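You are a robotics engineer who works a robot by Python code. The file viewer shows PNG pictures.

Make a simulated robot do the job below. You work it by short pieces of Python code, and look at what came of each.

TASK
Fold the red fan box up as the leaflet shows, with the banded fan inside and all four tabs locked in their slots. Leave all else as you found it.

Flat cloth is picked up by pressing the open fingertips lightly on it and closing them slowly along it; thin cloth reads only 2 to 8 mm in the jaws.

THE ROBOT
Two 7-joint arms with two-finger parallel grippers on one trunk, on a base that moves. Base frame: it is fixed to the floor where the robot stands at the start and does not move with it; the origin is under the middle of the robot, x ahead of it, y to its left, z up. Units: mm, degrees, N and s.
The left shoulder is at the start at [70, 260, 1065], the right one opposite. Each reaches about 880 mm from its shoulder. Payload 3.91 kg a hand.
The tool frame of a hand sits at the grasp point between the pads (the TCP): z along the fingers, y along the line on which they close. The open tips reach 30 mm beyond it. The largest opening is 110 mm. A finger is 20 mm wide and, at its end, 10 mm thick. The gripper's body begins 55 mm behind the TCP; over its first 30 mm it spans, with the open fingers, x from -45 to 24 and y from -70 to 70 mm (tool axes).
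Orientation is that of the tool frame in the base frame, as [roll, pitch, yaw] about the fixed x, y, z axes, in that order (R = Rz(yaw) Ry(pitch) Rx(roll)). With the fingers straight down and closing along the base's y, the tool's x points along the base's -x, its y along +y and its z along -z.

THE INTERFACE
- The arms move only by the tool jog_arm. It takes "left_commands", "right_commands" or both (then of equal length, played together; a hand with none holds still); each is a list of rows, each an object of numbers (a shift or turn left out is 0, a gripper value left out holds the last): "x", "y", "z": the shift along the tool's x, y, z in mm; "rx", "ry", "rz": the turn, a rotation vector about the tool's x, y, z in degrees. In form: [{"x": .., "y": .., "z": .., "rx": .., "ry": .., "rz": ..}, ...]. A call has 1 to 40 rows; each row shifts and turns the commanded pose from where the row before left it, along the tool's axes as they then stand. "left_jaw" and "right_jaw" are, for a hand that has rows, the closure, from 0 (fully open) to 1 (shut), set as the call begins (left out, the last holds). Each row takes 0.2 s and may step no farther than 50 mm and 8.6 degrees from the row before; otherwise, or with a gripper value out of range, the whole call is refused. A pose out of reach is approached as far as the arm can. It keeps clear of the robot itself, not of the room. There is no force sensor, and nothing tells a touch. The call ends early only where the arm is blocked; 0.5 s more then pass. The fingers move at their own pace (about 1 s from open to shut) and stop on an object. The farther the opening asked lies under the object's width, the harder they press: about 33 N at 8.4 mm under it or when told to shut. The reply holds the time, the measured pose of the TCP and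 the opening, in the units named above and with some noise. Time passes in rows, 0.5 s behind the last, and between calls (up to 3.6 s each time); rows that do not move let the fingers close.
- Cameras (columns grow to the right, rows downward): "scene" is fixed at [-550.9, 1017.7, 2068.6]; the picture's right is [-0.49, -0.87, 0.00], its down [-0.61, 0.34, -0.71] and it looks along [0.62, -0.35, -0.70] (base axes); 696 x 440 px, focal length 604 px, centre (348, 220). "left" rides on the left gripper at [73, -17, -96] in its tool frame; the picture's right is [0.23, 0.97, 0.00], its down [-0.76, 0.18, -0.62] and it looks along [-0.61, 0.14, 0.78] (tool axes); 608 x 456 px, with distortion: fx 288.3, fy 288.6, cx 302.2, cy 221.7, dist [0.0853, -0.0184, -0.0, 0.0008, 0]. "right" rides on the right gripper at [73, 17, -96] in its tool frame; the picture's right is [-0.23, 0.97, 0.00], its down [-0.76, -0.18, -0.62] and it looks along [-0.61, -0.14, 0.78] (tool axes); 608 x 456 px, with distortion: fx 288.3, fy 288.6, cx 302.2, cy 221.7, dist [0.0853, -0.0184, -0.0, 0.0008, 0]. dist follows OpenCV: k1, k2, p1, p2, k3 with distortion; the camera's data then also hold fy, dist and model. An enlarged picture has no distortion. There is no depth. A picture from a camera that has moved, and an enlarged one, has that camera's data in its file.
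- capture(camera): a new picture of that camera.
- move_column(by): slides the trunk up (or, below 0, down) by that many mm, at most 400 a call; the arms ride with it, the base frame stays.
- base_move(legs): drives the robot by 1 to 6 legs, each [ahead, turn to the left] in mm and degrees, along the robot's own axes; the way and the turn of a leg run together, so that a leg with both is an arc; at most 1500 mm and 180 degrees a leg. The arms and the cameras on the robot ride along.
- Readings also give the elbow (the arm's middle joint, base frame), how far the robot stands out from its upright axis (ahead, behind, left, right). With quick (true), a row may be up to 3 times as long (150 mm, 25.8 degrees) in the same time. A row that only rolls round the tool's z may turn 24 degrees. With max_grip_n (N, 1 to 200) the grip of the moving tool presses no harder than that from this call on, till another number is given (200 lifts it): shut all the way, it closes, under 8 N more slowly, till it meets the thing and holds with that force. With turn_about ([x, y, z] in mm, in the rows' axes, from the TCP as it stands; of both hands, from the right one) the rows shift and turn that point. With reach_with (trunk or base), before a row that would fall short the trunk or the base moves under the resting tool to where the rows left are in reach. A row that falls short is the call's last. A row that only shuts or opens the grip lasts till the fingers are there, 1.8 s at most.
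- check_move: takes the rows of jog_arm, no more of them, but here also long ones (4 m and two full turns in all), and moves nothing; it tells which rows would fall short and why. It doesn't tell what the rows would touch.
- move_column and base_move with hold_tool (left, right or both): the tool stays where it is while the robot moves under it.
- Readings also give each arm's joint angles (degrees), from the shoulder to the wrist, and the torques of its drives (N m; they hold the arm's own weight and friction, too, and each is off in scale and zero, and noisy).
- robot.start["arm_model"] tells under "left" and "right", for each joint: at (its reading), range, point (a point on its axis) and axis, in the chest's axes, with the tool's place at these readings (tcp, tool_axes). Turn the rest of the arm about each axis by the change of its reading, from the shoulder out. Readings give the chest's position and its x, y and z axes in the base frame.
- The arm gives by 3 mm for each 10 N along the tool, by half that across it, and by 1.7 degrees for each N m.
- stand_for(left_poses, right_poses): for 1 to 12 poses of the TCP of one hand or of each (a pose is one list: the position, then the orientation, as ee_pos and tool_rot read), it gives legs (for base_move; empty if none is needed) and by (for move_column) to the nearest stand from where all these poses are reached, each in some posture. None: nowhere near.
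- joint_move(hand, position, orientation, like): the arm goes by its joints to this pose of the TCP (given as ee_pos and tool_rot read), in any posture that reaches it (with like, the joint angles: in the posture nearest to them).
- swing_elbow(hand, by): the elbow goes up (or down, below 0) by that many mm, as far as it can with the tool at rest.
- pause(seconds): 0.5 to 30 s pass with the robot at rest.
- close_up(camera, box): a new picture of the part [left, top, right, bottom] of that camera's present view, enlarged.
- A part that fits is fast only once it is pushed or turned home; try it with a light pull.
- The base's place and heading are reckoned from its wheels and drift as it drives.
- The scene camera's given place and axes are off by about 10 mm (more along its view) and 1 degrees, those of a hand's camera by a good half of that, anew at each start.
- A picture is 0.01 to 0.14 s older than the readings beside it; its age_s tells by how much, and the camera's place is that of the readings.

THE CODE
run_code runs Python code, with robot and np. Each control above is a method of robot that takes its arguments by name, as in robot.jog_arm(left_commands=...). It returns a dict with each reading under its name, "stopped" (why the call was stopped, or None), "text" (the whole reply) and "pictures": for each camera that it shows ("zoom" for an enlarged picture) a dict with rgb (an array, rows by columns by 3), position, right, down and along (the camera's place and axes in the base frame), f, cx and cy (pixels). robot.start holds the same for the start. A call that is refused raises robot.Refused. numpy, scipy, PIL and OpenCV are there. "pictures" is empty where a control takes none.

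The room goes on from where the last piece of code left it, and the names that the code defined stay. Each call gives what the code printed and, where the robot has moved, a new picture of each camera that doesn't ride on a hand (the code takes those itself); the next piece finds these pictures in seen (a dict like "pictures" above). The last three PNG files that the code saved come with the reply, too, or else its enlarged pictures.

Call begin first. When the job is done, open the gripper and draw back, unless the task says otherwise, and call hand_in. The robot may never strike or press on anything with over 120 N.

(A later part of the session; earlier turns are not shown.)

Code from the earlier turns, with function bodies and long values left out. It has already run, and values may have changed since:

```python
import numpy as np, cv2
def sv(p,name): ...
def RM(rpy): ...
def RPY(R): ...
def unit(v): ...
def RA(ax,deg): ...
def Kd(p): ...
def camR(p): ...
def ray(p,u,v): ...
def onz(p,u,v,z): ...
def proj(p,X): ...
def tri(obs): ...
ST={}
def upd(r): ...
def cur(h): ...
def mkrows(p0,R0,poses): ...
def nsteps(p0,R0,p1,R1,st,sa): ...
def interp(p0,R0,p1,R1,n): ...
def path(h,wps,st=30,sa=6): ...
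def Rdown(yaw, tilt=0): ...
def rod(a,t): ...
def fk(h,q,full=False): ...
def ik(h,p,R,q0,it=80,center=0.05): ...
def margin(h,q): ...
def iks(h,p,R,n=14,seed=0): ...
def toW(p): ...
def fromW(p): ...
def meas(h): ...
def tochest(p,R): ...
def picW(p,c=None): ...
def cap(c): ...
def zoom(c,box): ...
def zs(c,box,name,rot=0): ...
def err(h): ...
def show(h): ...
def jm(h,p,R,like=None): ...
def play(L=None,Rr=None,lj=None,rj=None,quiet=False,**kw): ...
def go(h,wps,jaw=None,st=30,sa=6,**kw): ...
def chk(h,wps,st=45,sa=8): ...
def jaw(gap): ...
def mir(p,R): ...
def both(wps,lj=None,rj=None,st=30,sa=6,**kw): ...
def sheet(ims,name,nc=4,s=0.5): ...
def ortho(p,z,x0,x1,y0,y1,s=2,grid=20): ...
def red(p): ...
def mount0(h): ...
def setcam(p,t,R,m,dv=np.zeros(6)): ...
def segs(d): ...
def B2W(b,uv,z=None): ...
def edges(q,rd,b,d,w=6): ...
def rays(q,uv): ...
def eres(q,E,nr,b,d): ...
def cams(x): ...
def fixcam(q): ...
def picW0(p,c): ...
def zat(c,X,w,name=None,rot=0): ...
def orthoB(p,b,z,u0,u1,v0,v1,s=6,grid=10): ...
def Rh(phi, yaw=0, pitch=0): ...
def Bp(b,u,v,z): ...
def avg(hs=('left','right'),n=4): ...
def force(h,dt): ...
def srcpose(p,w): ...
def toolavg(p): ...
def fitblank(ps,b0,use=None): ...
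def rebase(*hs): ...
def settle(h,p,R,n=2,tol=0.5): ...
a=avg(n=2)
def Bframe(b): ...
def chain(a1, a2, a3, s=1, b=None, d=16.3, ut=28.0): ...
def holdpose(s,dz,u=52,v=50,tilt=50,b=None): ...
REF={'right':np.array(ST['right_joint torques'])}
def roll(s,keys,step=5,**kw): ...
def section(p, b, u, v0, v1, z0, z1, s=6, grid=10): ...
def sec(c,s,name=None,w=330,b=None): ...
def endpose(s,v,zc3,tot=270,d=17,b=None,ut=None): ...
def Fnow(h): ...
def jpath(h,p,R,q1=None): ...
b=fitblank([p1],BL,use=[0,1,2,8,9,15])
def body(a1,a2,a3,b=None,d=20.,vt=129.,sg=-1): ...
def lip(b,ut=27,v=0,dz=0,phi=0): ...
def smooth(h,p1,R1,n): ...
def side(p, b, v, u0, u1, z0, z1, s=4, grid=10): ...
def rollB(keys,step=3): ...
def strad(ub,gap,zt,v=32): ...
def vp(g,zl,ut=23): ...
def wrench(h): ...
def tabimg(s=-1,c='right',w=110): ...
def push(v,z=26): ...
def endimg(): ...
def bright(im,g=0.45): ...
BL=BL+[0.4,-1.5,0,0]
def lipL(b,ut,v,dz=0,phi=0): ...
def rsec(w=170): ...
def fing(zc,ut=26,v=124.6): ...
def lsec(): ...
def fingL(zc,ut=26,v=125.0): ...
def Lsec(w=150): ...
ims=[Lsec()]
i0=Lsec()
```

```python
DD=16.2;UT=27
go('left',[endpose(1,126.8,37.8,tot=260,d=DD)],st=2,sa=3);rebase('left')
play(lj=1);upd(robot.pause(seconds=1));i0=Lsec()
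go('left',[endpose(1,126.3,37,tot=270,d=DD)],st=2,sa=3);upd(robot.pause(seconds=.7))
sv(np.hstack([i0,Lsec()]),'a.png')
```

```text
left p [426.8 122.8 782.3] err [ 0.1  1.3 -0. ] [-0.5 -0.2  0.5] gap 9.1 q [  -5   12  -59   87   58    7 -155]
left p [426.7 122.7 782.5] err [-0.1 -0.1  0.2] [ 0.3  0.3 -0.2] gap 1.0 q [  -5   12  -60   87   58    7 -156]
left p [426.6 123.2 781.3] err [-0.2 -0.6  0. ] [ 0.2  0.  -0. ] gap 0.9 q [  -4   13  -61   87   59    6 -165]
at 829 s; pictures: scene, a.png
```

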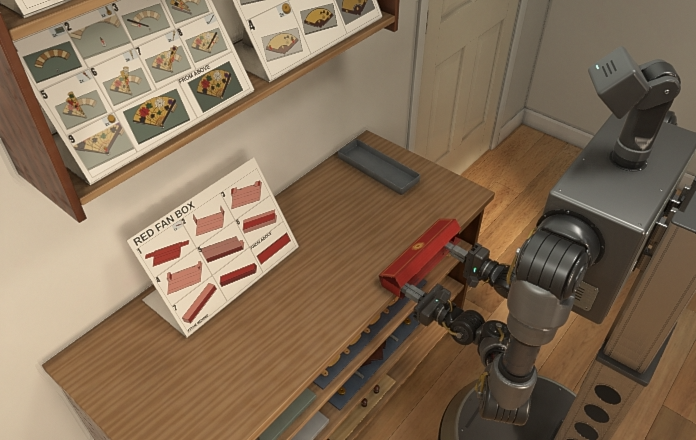

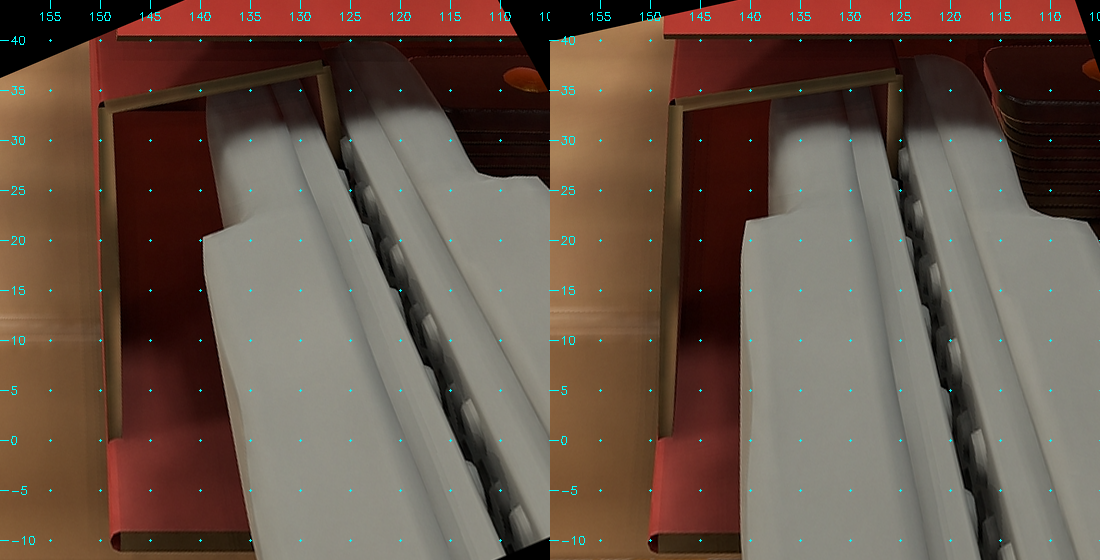

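```python
go('left',[endpose(1,127.3,36.5,d=DD)],quiet=True);upd(robot.pause(seconds=.7));ims=[Lsec()]
REF['left']=np.array(ST['left_joint torques'])
for zc in (35.3,34.3,33.4,32.6,31.8,31):
    go('left',[endpose(1,127.3,zc,d=DD)],quiet=True);upd(robot.pause(seconds=.5));F=Fnow('left');print(zc,meas('left')[0].round(1),err('left')[0].round(1),F.round(1))
    ims.append(Lsec())
    if F[2]>4:break
sheet(ims[-6:],'a.png',nc=3,s=0.9)
```

```text
35.3 [425.7 124.7 778.8] [-1.1 -0.1 -0.8] [0.5 0.5 0. ]
34.3 [425.7 124.7 778.4] [-1.1 -0.1 -0.2] [-0.3  1.5  2.4]
33.4 [425.7 124.7 778.3] [-1.1 -0.1  0.6] [-1.4  0.3  3.7]
32.6 [425.8 123.5 777.6] [-1.  -1.3  0.7] [-0.3  1.6  5.9]
at 834 s; pictures: scene, a.png
```

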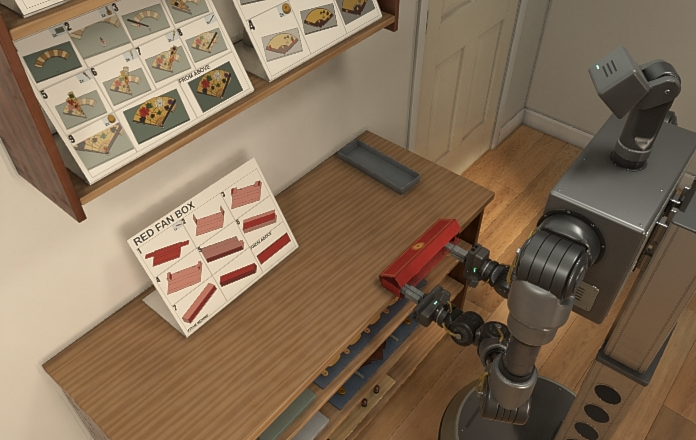

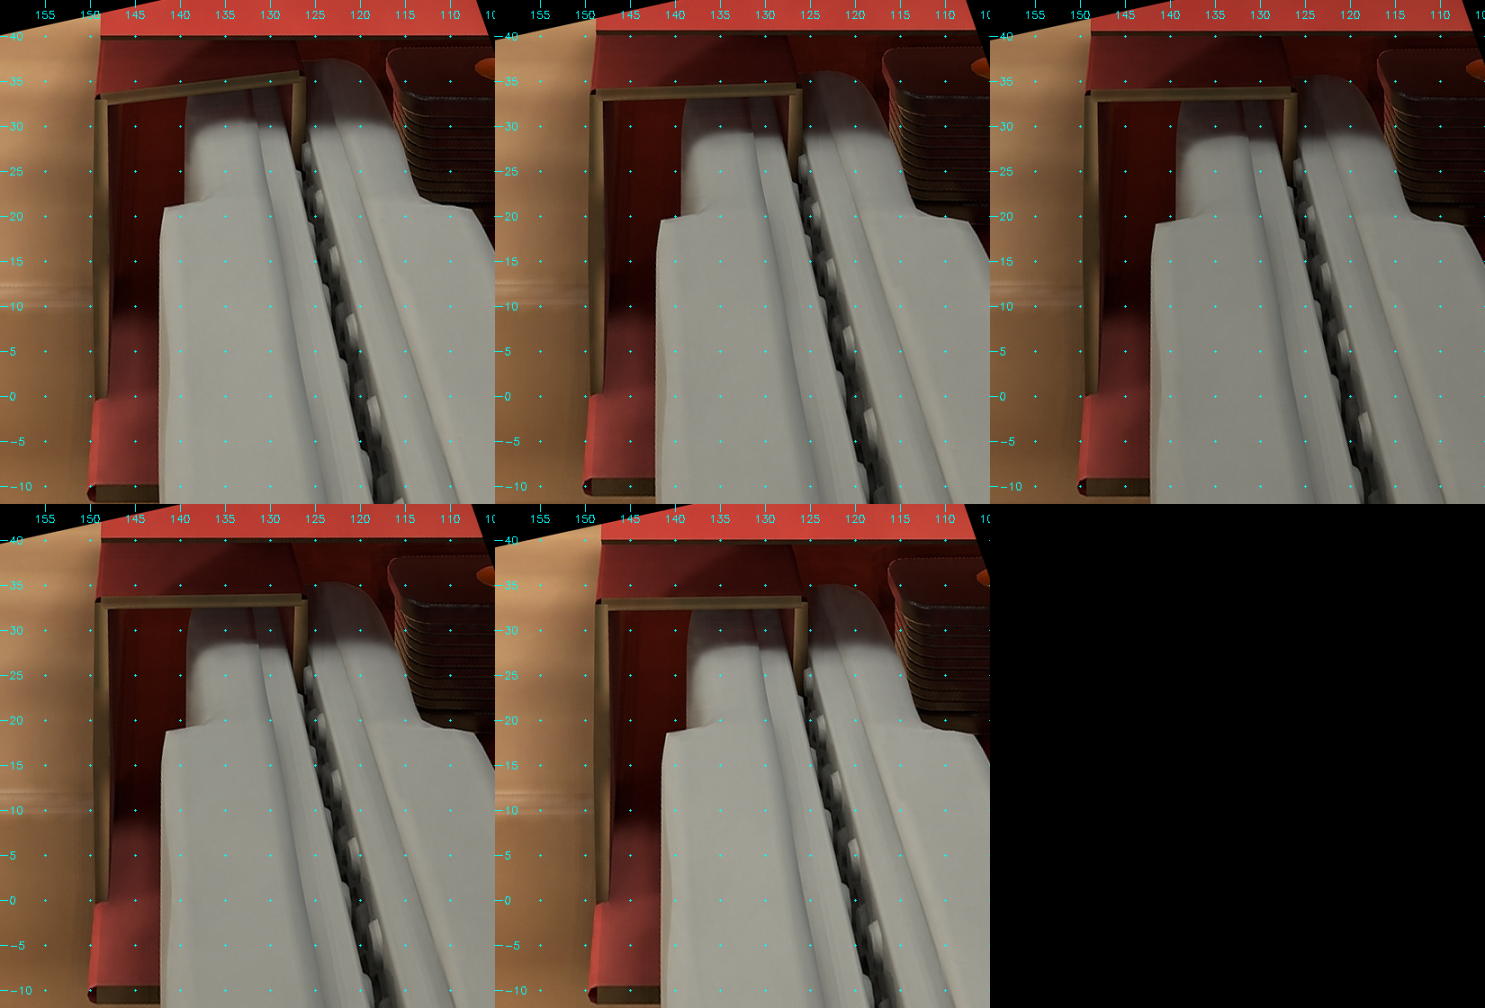

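```python
upd(robot.pause(seconds=2))
play(lj=jaw(8));upd(robot.pause(seconds=1.5));ims=[Lsec()]
go('left',[fingL(19,26,127)],st=2,quiet=True);REF['left']=np.array(ST['left_joint torques'])
for zc in(21.5,22.8,23.8,24.8):
    go('left',[fingL(zc,26,127)],st=2,quiet=True);upd(robot.pause(seconds=.7));print(zc,meas('left')[0].round(1),Fnow('left').round(1));ims.append(Lsec())
go('left',[fingL(18,26,127)],st=2,quiet=True);upd(robot.pause(seconds=.7));ims.append(Lsec())
sheet(ims,'a.png',nc=3,s=0.9)
```

```text
left p [426.4 124.8 777.3] err [-0.4  0.   0.4] [-0.1  0.1 -0.5] gap 7.6 q [  -4   13  -61   86   59    7 -164]
21.5 [424.8 123.7 781. ] [-0.8  0.5 -0.1]
22.8 [424.9 124.2 784.2] [ 0.5  0.1 -0.5]
23.8 [424.4 124.7 783.1] [-1.1  0.9  0. ]
24.8 [424.8 125.2 784.4] [-1.   0.1 -1.5]
at 845 s; pictures: scene, a.png
```

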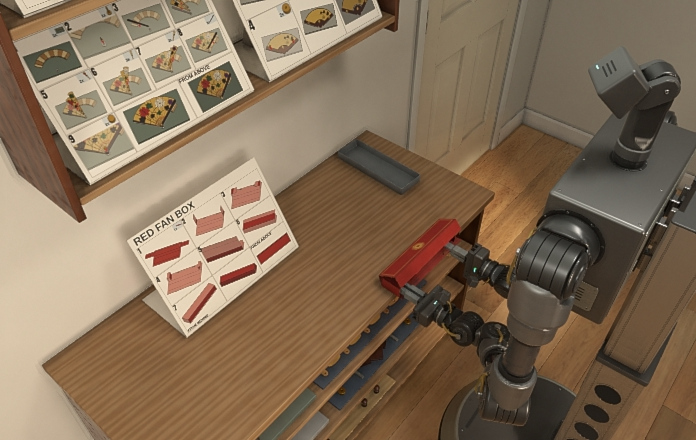

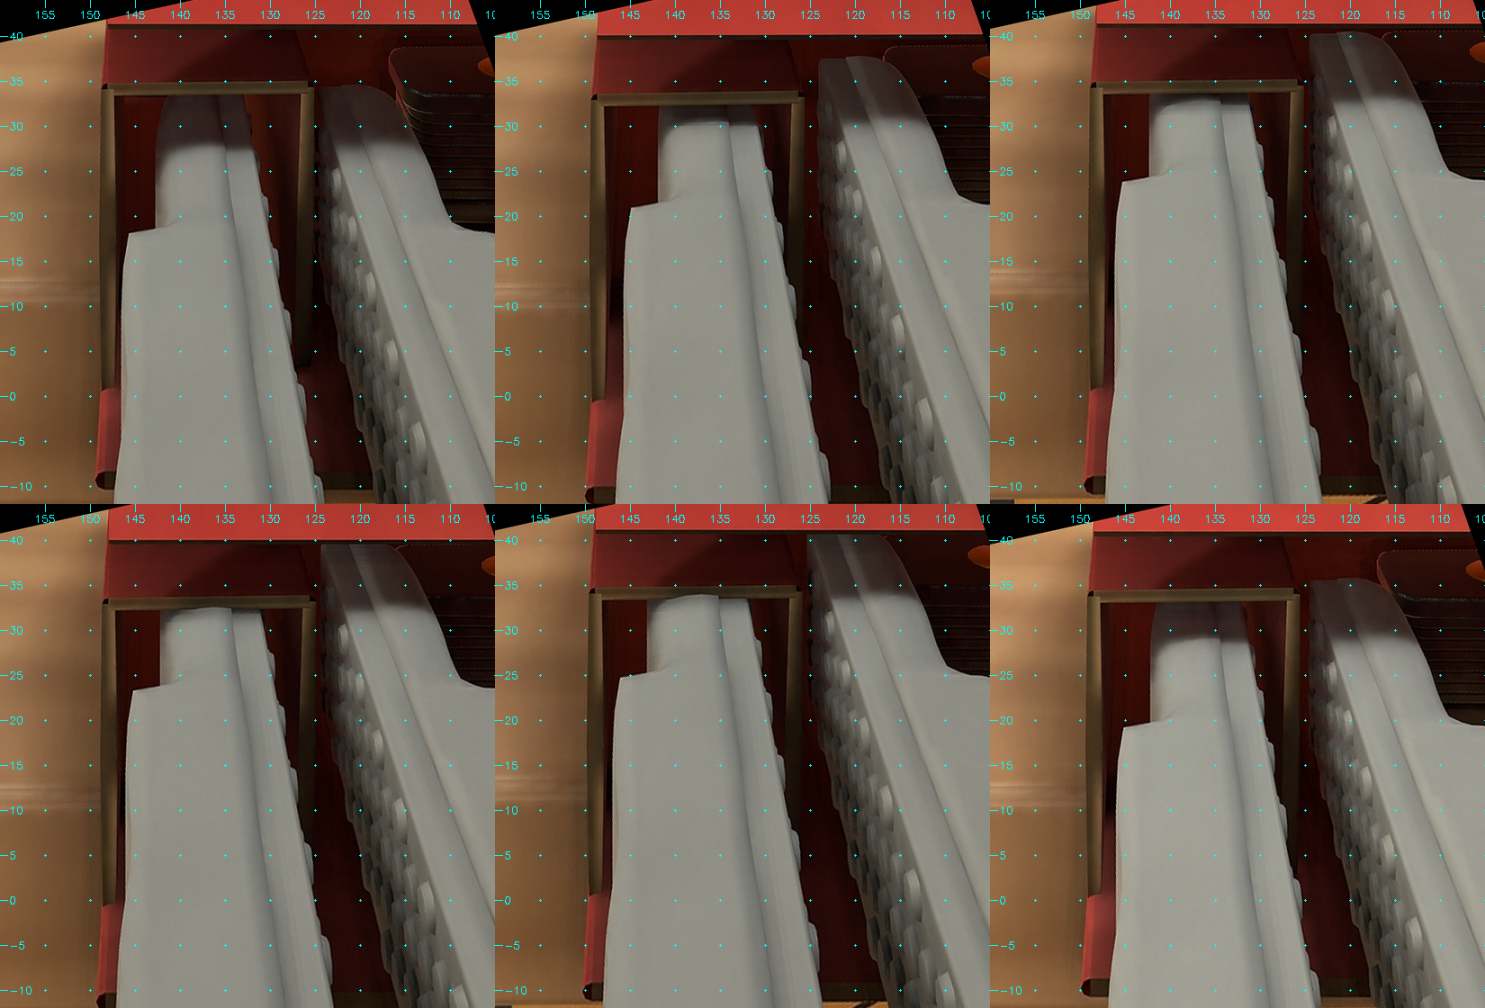

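```python
go('left',[fingL(18,-25,127)],st=5,quiet=True)
go('left',[lipL(BL,-50,190,50,270),([400,270,930.],Rh(180,BL[2]))],st=25,sa=8)
pt=np.array([470,290,1000.]);Rt=Rdown(135);ql=jpath('left',pt,Rt)
```

```text
left p [400.4 270.5 931.6] err [0.4 0.5 1.6] [ 0.4  0.2 -0.3] gap 7.8 q [-13  39 -51 128  56 -10 -83]
[-13.2  38.8 -51.3 128.4  56.3  -9.6 -83.2] [ 108.   39. -117.  115.  -70.    6.  -62.]
   [405. 264. 930.] [ 1.   -0.06 -0.  ]
   [440. 120. 988.] [ 0.83 -0.53  0.16]
   [ 417.   19. 1013.] [ 0.47 -0.87  0.13]
   [385. -15. 990.] [ 0.1  -0.99 -0.13]
   [386.  29. 949.] [-0.11 -0.84 -0.54]
   [428. 138. 939.] [-0.11 -0.47 -0.88]
   [ 476.  283. 1000.] [-0.  0. -1.]
at 852 s; pictures: scene
```

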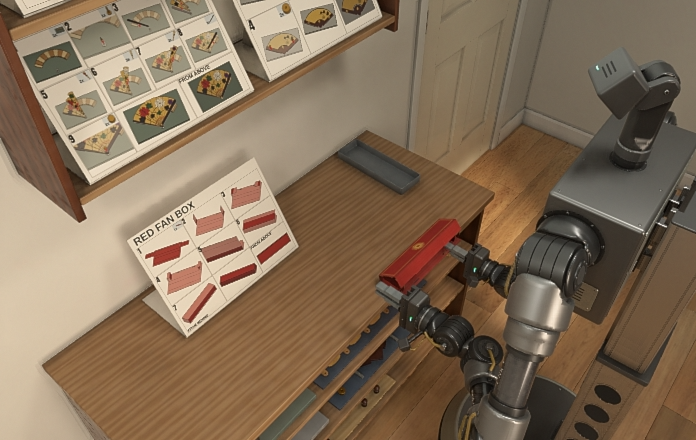

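```python
jm('left',pt,Rt,like=ql)
play(rj=jaw(24),quiet=True);upd(robot.pause(seconds=.5))
go('right',[lip(BL,-20,v=-97)],st=7,quiet=True);go('right',[lip(BL,-45,v=-125,dz=95)],st=20,jaw=jaw(60),quiet=True)
upd(robot.move_column(by=-75));rebase('left','right')
go('right',[lip(BL,-35,v=-125,dz=22)],st=10);upd(robot.pause(seconds=.5))
def Rside():
    z=zat('right',Bp(BL,10,-135,778),130);return section(z,BL,10.3,-165,-105,-8,50,s=10,grid=5)
i0=Rside()
Rs=Rdown(90+BL[2])
go('left',[([480,150,940],Rdown(100)),(Bp(BL,48,32,930),Rs)],jaw=jaw(100));settle('left',Bp(BL,48,32,925),Rs);upd(robot.pause(seconds=.5))
p1=cap('left')
sv(i0,'a.png');sv(np.vstack([orthoB(p1,BL,z,-20,110,-40,170,s=4,grid=10) for z in(761.5,794.5)]),'b.png')
```

```text
left p [ 470.1  289.2 1000.9] err [ 0.1 -0.8  0.9] [-0.   0.1  0.1] gap 7.8 q [ 107   40 -115  115  -72    6  -62]
right p [ 355.2 -123.1  781.7] err [ 0.   1.9 -0.8] [ 0.2 -0.  -0.1] gap 60.3 q [-14  14 -64 109  67   6  87]
left p [475.2  28.4 928.7] err [ 1.1  0.8 -1.3] [-0.  -0.2  0. ] gap 99.6 q [ 104    2 -109   99  -70   11  -86]
left settled [-0.9 -2.  -0.6]
at 868 s; pictures: scene, a.png, b.png
```

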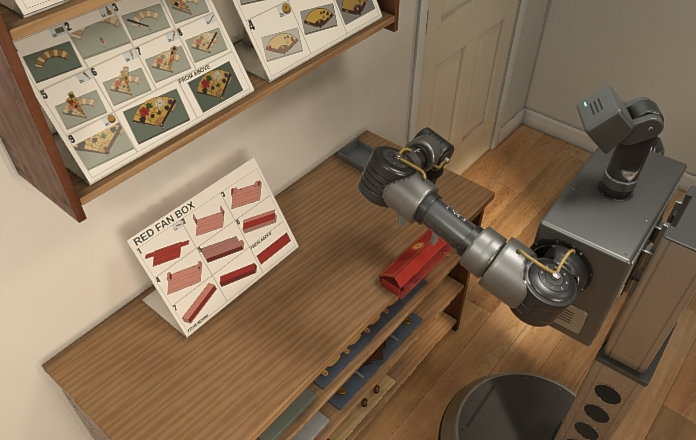

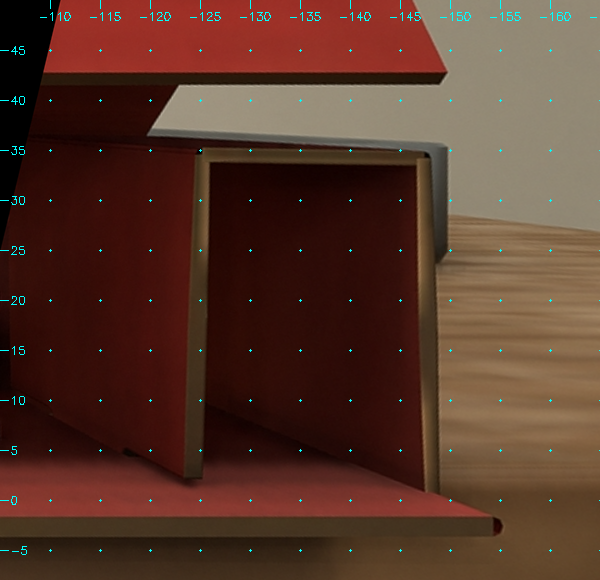

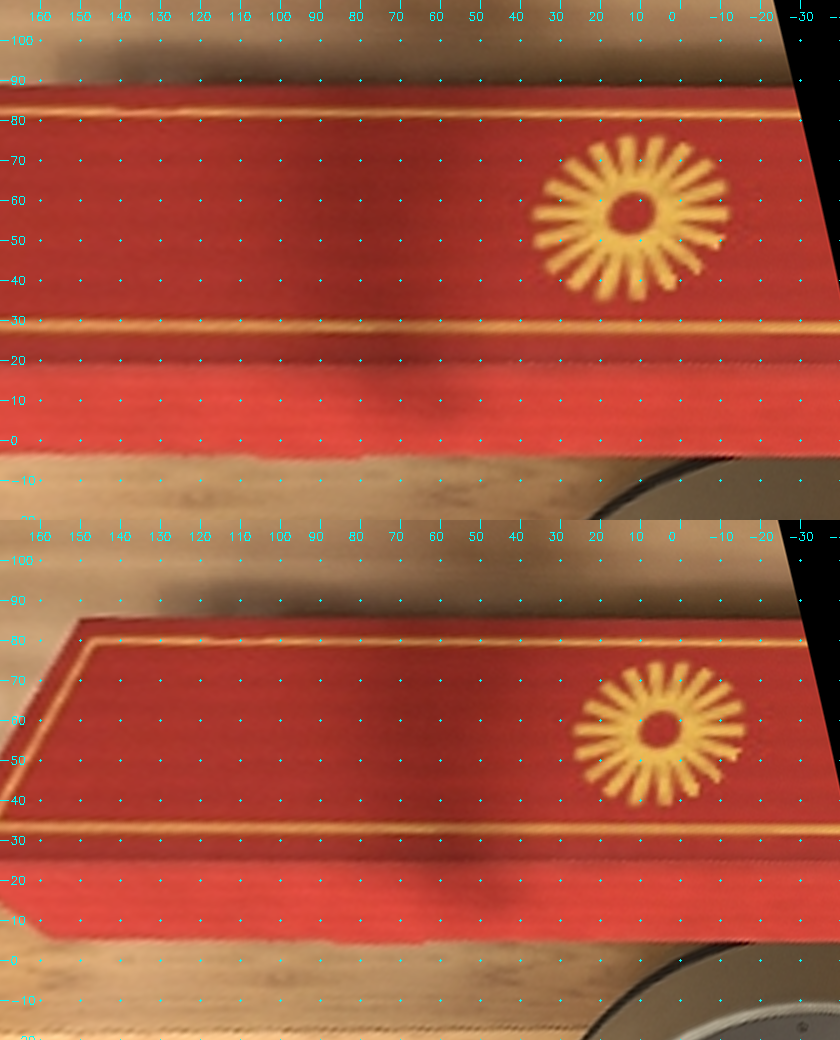

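```python
go('right',[lip(BL,-25,v=0)],st=20,jaw=jaw(24));settle('right',*lip(BL,-8))
go('right',[lip(BL,19)],st=7);settle('right',*lip(BL,24,dz=0.2))
play(rj=1);upd(robot.pause(seconds=1))
go('left',[strad(93,100,60)],st=20);go('left',[strad(93,100,14)],st=8);settle('left',*strad(91,100,9))
for h in('left','right'):REF[h]=np.array(ST[h+'_joint torques'])
ims=[]
for ub,zt in((84,9.5),(78,11),(73,11)):
    go('left',[strad(ub,100,zt)],st=2,quiet=True);upd(robot.pause(seconds=.5));print(ub,err('left')[0].round(1),Fnow('left').round(1),err('right')[0].round(1),Fnow('right').round(1))
    ims.append(np.rot90(cap('right')['rgb'],1)[130:430])
sheet(ims,'a.png',nc=3,s=1);zs('scene',[370,240,450,305],'c.png')
```

```text
right p [369.8  -0.7 760. ] err [-0.1 -0.3 -0.5] [ 0.2 -0.  -0.1] gap 24.4 q [-11  -4 -64  89  67  12  87]
right settled [-0.7  0.7  0.5]
right p [413.1  -2.1 760.1] err [-0.8 -0.  -0.4] [ 0.1 -0.  -0.1] gap 24.4 q [ -7  -5 -61  86  64   9  88]
right settled [0.1 0.3 0.8]
right p [419.3  -1.9 761.5] err [0.3 0.1 0. ] [ 0.1 -0.  -0.1] gap 1.4 q [ -5  -5 -62  86  64   8  89]
left p [468.8  27.  848.1] err [-0.3 -0.9 -2.4] [-0.3  0.3  0.1] gap 99.6 q [  96    1 -114   96  -66    4  -88]
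left p [468.5  26.2 803.3] err [-0.6 -1.6 -1.2] [-0.3  0.3 -0. ] gap 99.6 q [  91   -1 -118   92  -62    1  -90]
left settled [-0.9  0.2  2.1]
84 [ 0.9 -1.2  1.1] [1.  0.4 0.8] [0.1 0.2 0. ] [-0.2 -0.1 -0.1]
78 [2.3 0.3 1. ] [2.7 0.3 2.5] [-1.2 -0.9 -0.4] [-3.   0.5 -0.4]
73 [ 1.6 -0.2  1.6] [ 4.  -0.2  3.6] [-1.4 -0.9 -0.4] [-3.4  0.  -0.6]
at 884 s; pictures: scene, a.png, c.png
```

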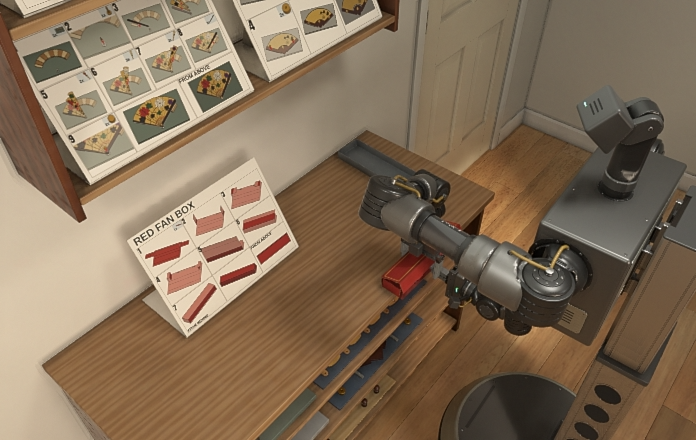

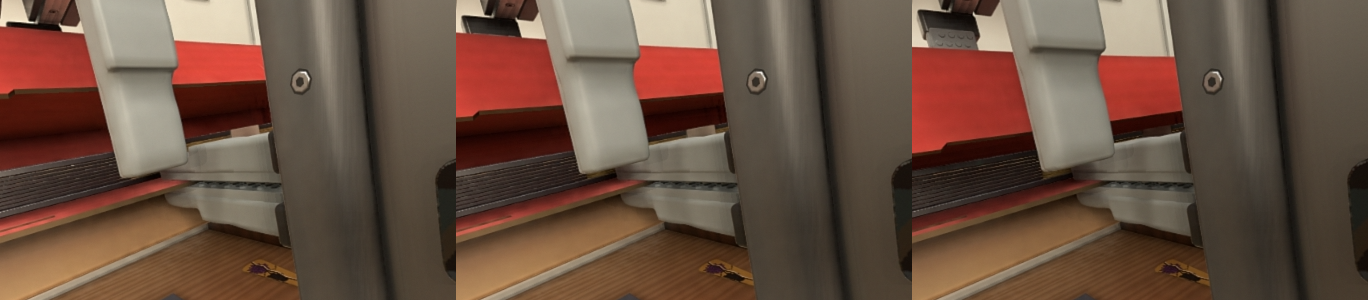

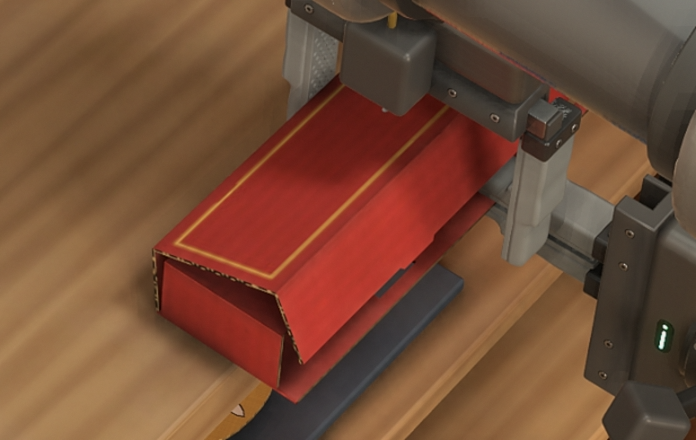

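```python
upd(robot.pause(0.5))
show('left');show('right')
a=cap('left');b=cap('right')
sheet([a,b],'/tmp/a.png',nc=2,s=1)
zs('scene',[370,240,450,305],'/tmp/b.png')
print(Fnow('left'))
```

```text
Traceback (most recent call last):
  File "code128", line 1, in <module>
    upd(robot.pause(0.5))
        ~~~~~~~~~~~^^^^^
TypeError: Robot.__getattr__.<locals>.call() takes 0 positional arguments but 1 was given
at 884 s; pictures: none, as the robot has not moved
```

```python
upd(robot.pause(seconds=0.5))
show('left');show('right')
a=cap('left');b=cap('right')
sheet([a,b],'/tmp/a.png',nc=2,s=1)
zs('scene',[370,240,450,305],'/tmp/b.png')
print(Fnow('left'))
```

```text
left p [450.7  28.5 803. ] err [ 1.5 -0.1  1.5] [-0.1 -0.4  0.1] gap 100.3 q [  91    0 -117   96  -63   -2  -87]
right p [417.7  -2.9 761.2] err [-1.4 -0.9 -0.3] [ 0.1 -0.1  0.1] gap 1.4 q [ -6  -4 -62  86  64   7  89]
[3.94 0.23 2.99]
at 884 s; pictures: scene, a.png, b.png
```

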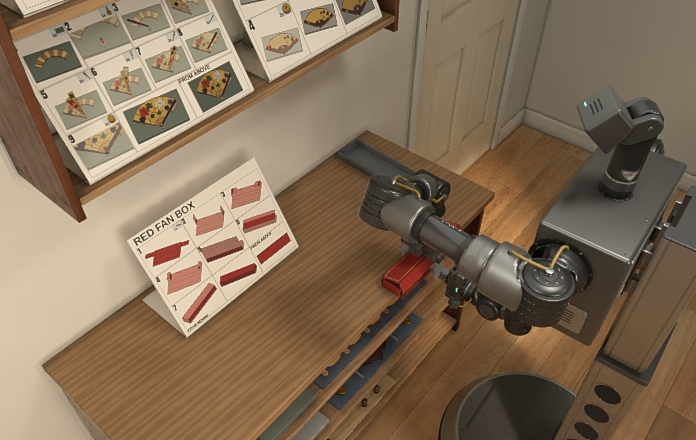

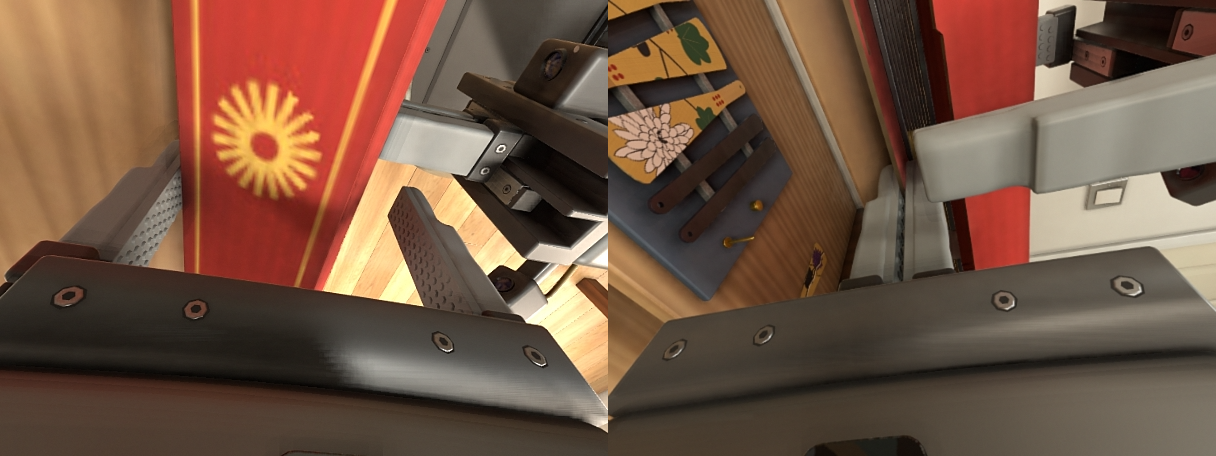

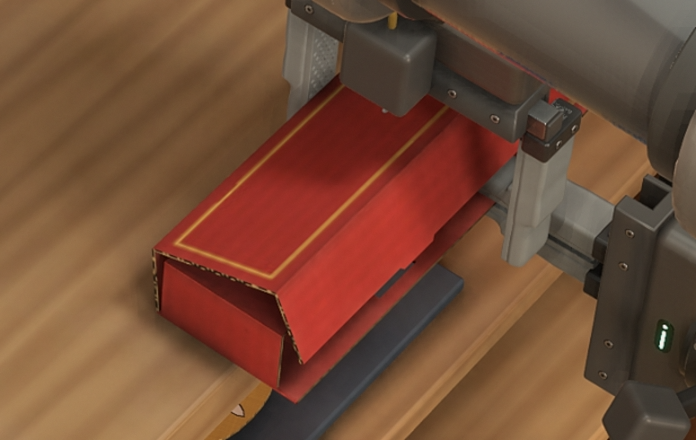

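```python
for g in (94,88,82,77,73,69):
    go('left',[strad(72.5,g,11)],st=3,quiet=True); play(lj=jaw(g),quiet=True)
    print(g, ST['left_opening'] if 'left_opening' in ST else '', Fnow('left').round(1))
show('left');show('right')
a=cap('left');b=cap('right')
sheet([a,b],'/tmp/a.png',nc=2,s=1)
zs('scene',[370,240,450,305],'/tmp/b.png')
sv(tabimg(-1),'/tmp/c.png')
```

```text
94  [2.9 0.3 1.6]
88  [ 1.2 -0.2  1.1]
82  [0.9 1.  2.6]
77  [0.3 0.5 1. ]
73  [0.8 0.4 0.9]
69  [ 0.5 -0.1  0.4]
left p [465.5  29.9 803.4] err [1.4 1.9 1.9] [-0.  -0.  -0.1] gap 69.3 q [  91    0 -118   93  -62    0  -90]
right p [419.3  -3.1 760.6] err [ 0.3 -1.1 -0.9] [ 0.   0.  -0.1] gap 1.4 q [ -5  -5 -62  86  64   7  89]
at 891 s; pictures: scene, a.png, b.png, c.png
```

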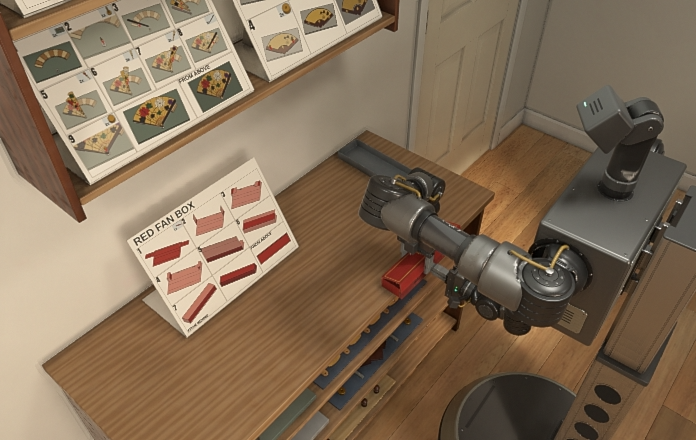

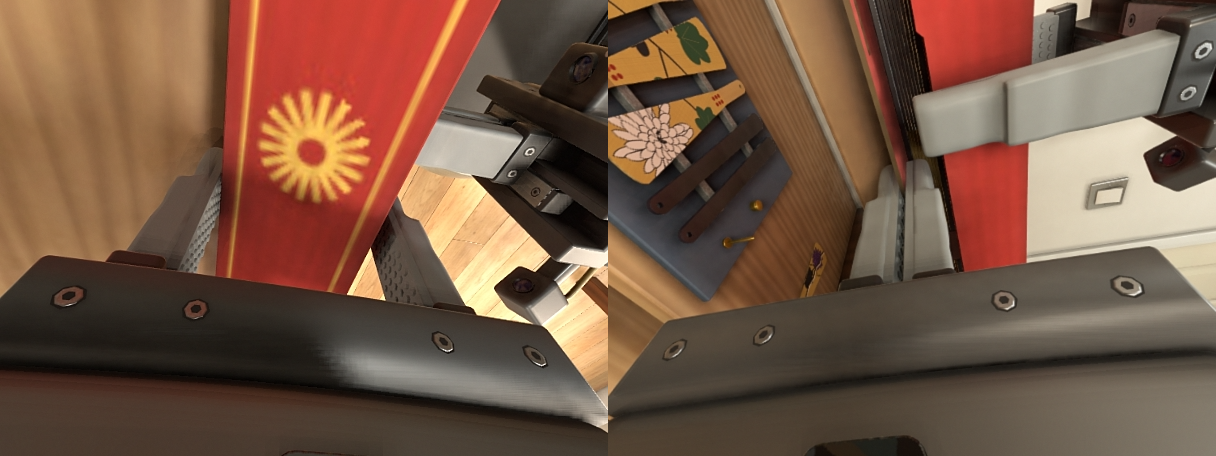

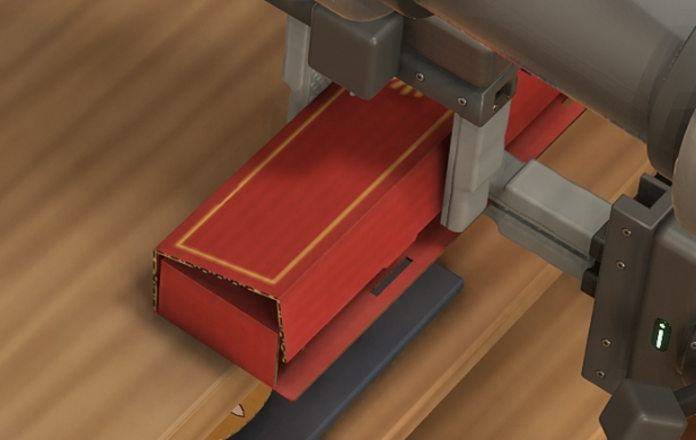

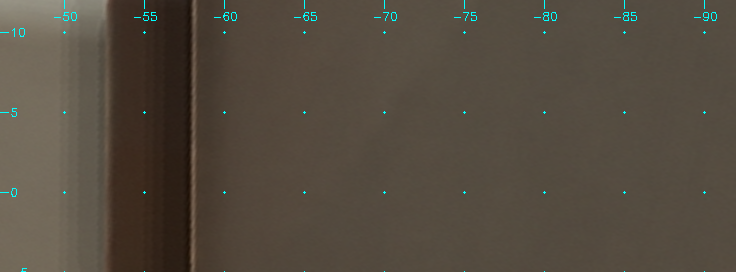

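```python
play(rj=jaw(7),quiet=True)
p,R=cur('right')
go('right',[(p-50*R[:,2],R)],st=10,quiet=True)
VP=-30
go('right',[vp(68,-6,-22)],jaw=jaw(68),st=15,quiet=True)
settle('right',*vp(68,-6,-22))
show('left');show('right')
print('left target',strad(72.5,69,11)[0].round(1), meas('left')[0].round(1))
a=cap('left');b=cap('right')
sheet([a,b],'/tmp/a.png',nc=2,s=1)
zs('scene',[370,240,450,305],'/tmp/b.png')
```

```text
right settled [ 1.3 -1.9 -1. ]
left p [465.2  30.  803.3] err [1.1 2.  1.8] [-0.  -0.  -0.1] gap 69.2 q [  91    0 -118   93  -62    0  -90]
right p [373.1 -32.4 787.5] err [0. 0. 0.] [0. 0. 0.] gap 68.2 q [-11   1 -66  99  67   7  82]
left target [464.1  28.  801.5] [465.2  30.  803.3]
at 895 s; pictures: scene, a.png, b.png
```

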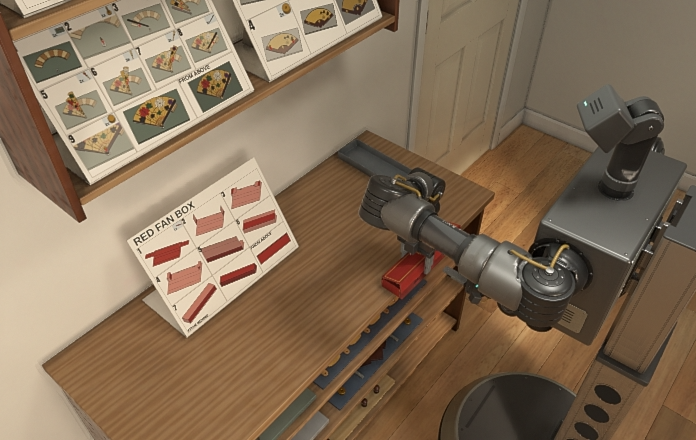

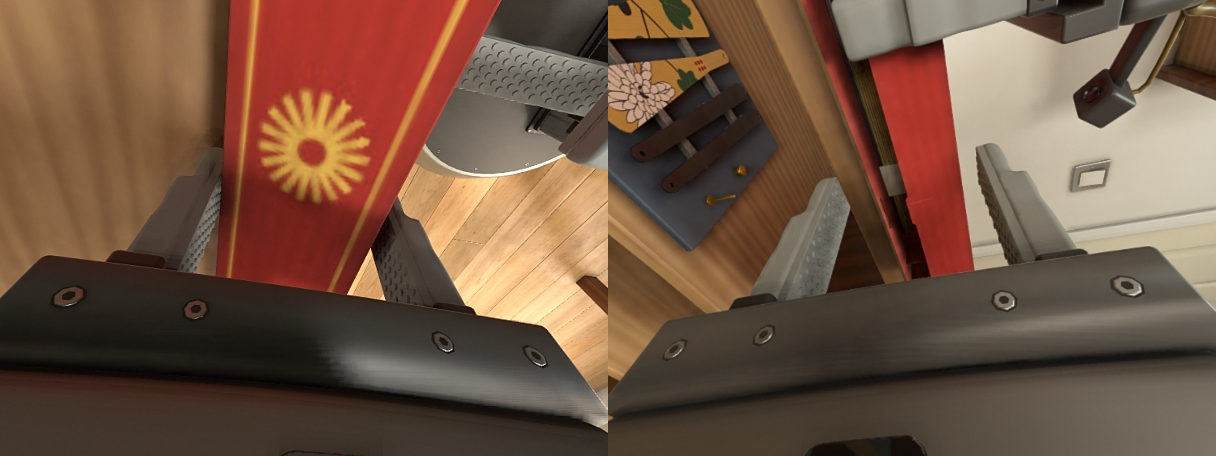

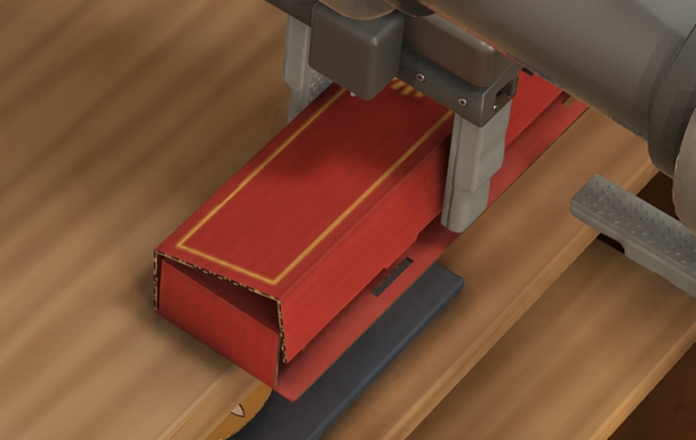

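```python
settle('right',*vp(68,-6,-22),n=3)
go('right',[vp(68,-5,22)],st=8,quiet=True)
show('right')
for g in (62,57,53):
    go('right',[vp(g+2,-3,22)],st=3,quiet=True); play(rj=jaw(g),quiet=True)
    show('right')
show('left')
a=cap('left');b=cap('right')
sheet([a,b],'/tmp/a.png',nc=2,s=1)
zs('scene',[370,240,450,305],'/tmp/b.png')
sv(tabimg(-1),'/tmp/c.png')
```

```text
right settled [ 0.6 -1.3 -1.8]
right p [415.2 -32.1 789.5] err [-0.6  0.1  0. ] [-0. -0. -0.] gap 68.2 q [ -7   0 -62  98  64   3  83]
right p [415.1 -32.  789.2] err [-0.7  0.1 -0.3] [-0. -0. -0.] gap 62.0 q [ -7   0 -62  98  64   3  83]
right p [414.9 -32.8 787.4] err [-0.9 -0.6  0.4] [-0.  -0.1 -0. ] gap 57.0 q [ -7   0 -62  97  64   4  84]
right p [414.6 -31.9 786.7] err [-1.2  0.2  1.7] [-0.  -0.1 -0. ] gap 53.3 q [ -7   0 -62  97  64   4  84]
left p [465.3  30.  803.3] err [1.2 2.  1.8] [-0.  -0.  -0.1] gap 69.2 q [  91    0 -118   93  -62    0  -90]
at 901 s; pictures: scene, a.png, b.png, c.png
```

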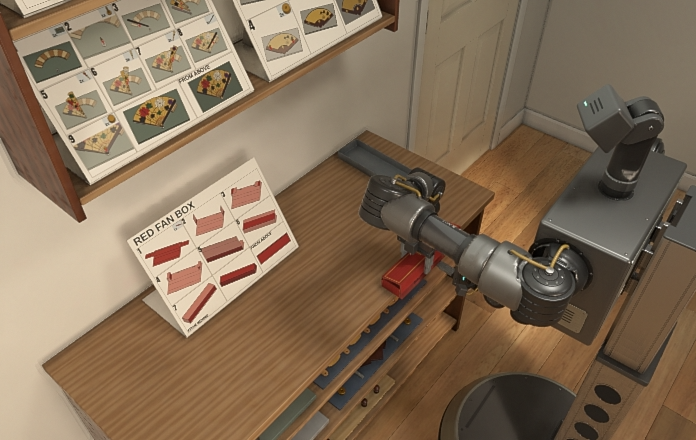

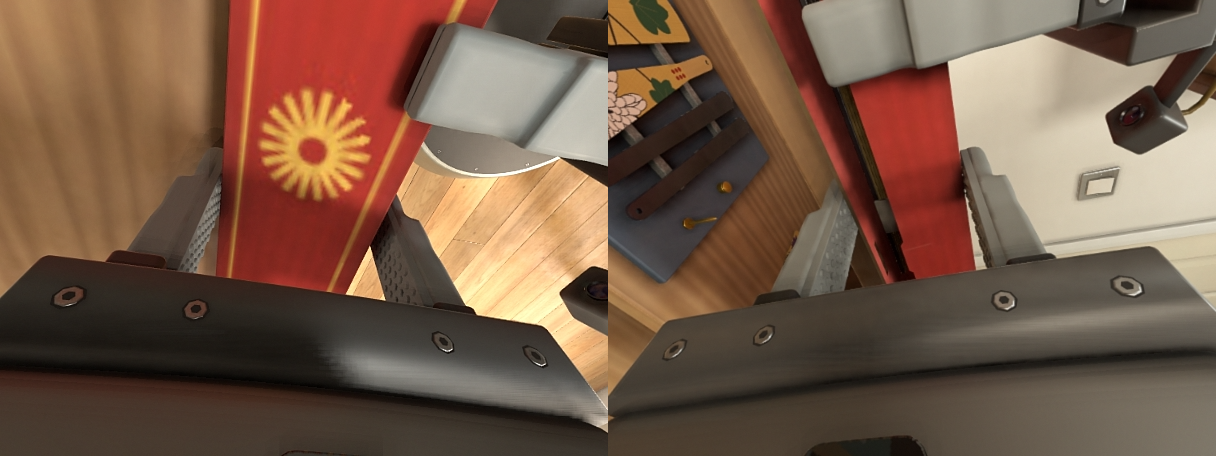

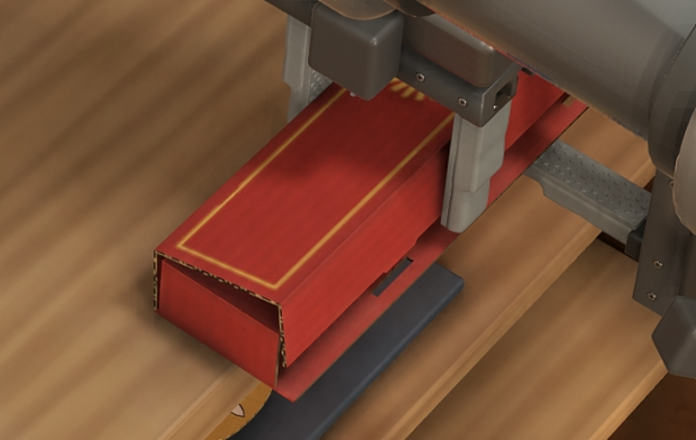

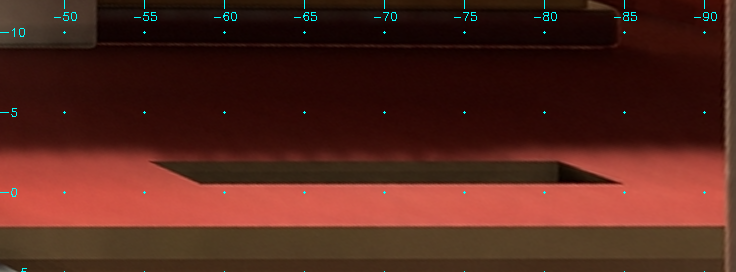

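```python
ims=[]
for g in (50,47,44):
    go('right',[vp(g+2,-3,22)],st=3,quiet=True); play(rj=jaw(g),quiet=True)
    show('right'); ims.append(tabimg(-1))
show('left')
a=cap('left');b=cap('right')
sheet([a,b],'/tmp/a.png',nc=2,s=1)
zs('scene',[370,240,450,305],'/tmp/b.png')
sv(np.vstack(ims),'/tmp/c.png')
```

```text
right p [415.5 -31.8 785.1] err [-0.2  0.4  1.6] [-0.  -0.1 -0.1] gap 50.7 q [ -7   0 -62  96  64   4  84]
right p [414.5 -32.4 783.1] err [-1.3 -0.3  1.1] [ 0.1 -0.2 -0.1] gap 47.0 q [ -7   0 -62  96  64   4  85]
right p [414.9 -33.5 781.6] err [-0.9 -1.3  1.1] [ 0.1 -0.2 -0.1] gap 43.7 q [ -7   0 -62  95  64   5  85]
left p [465.2  30.  803.5] err [1.1 2.  2. ] [-0.  -0.  -0.1] gap 68.9 q [  91    0 -118   93  -62    0  -90]
at 905 s; pictures: scene, a.png, b.png, c.png
```

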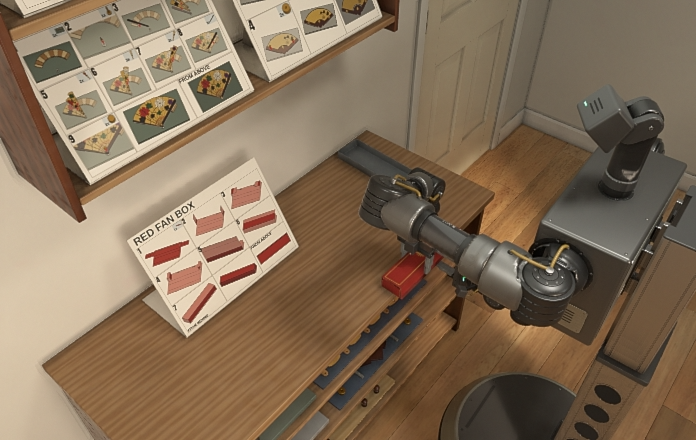

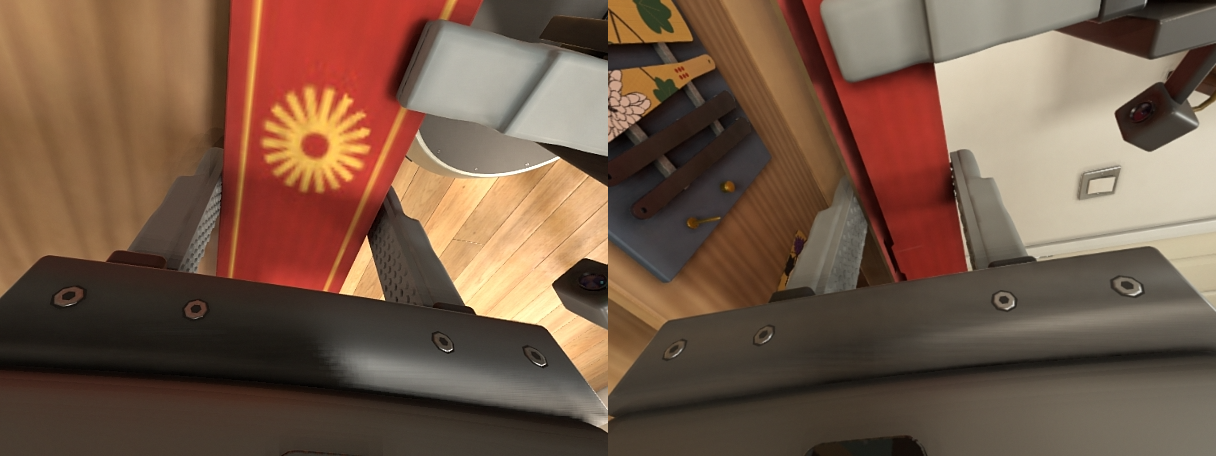

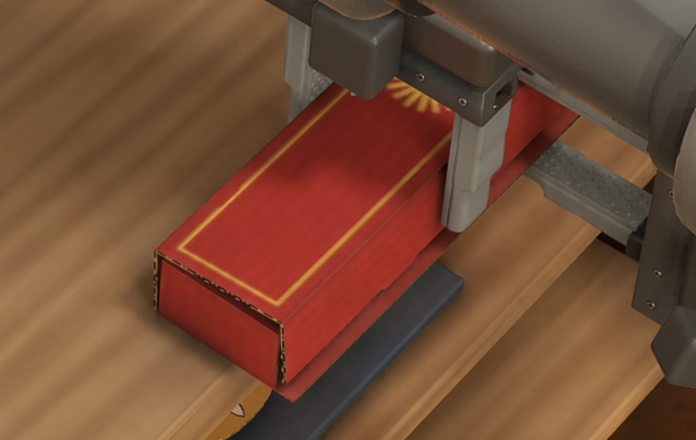

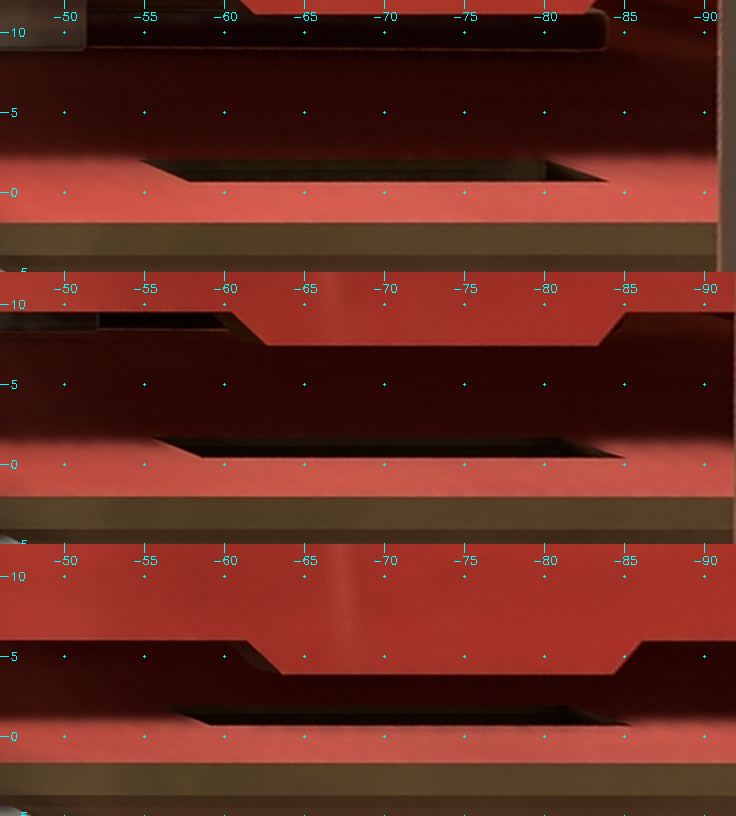

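```python
ims=[]
play(lj=jaw(66.5),quiet=True)
show('left');ims.append(tabimg(-1))
go('right',[vp(44,-3,22)],st=3,quiet=True); play(rj=jaw(42),quiet=True)
show('right'); ims.append(tabimg(-1))
a=cap('left');b=cap('right')
sheet([a,b],'/tmp/a.png',nc=2,s=1)
zs('scene',[380,262,425,302],'/tmp/b.png')
sv(np.vstack(ims),'/tmp/c.png')
```

```text
left p [465.4  30.  803.5] err [1.3 2.  2. ] [-0.  -0.  -0.1] gap 66.4 q [  91    0 -118   93  -62    0  -90]
right p [414.6 -32.4 781.2] err [-1.1 -0.2  1.7] [ 0.1  0.3 -0.1] gap 42.1 q [ -7   0 -62  96  64   4  85]
at 907 s; pictures: scene, a.png, b.png, c.png
```

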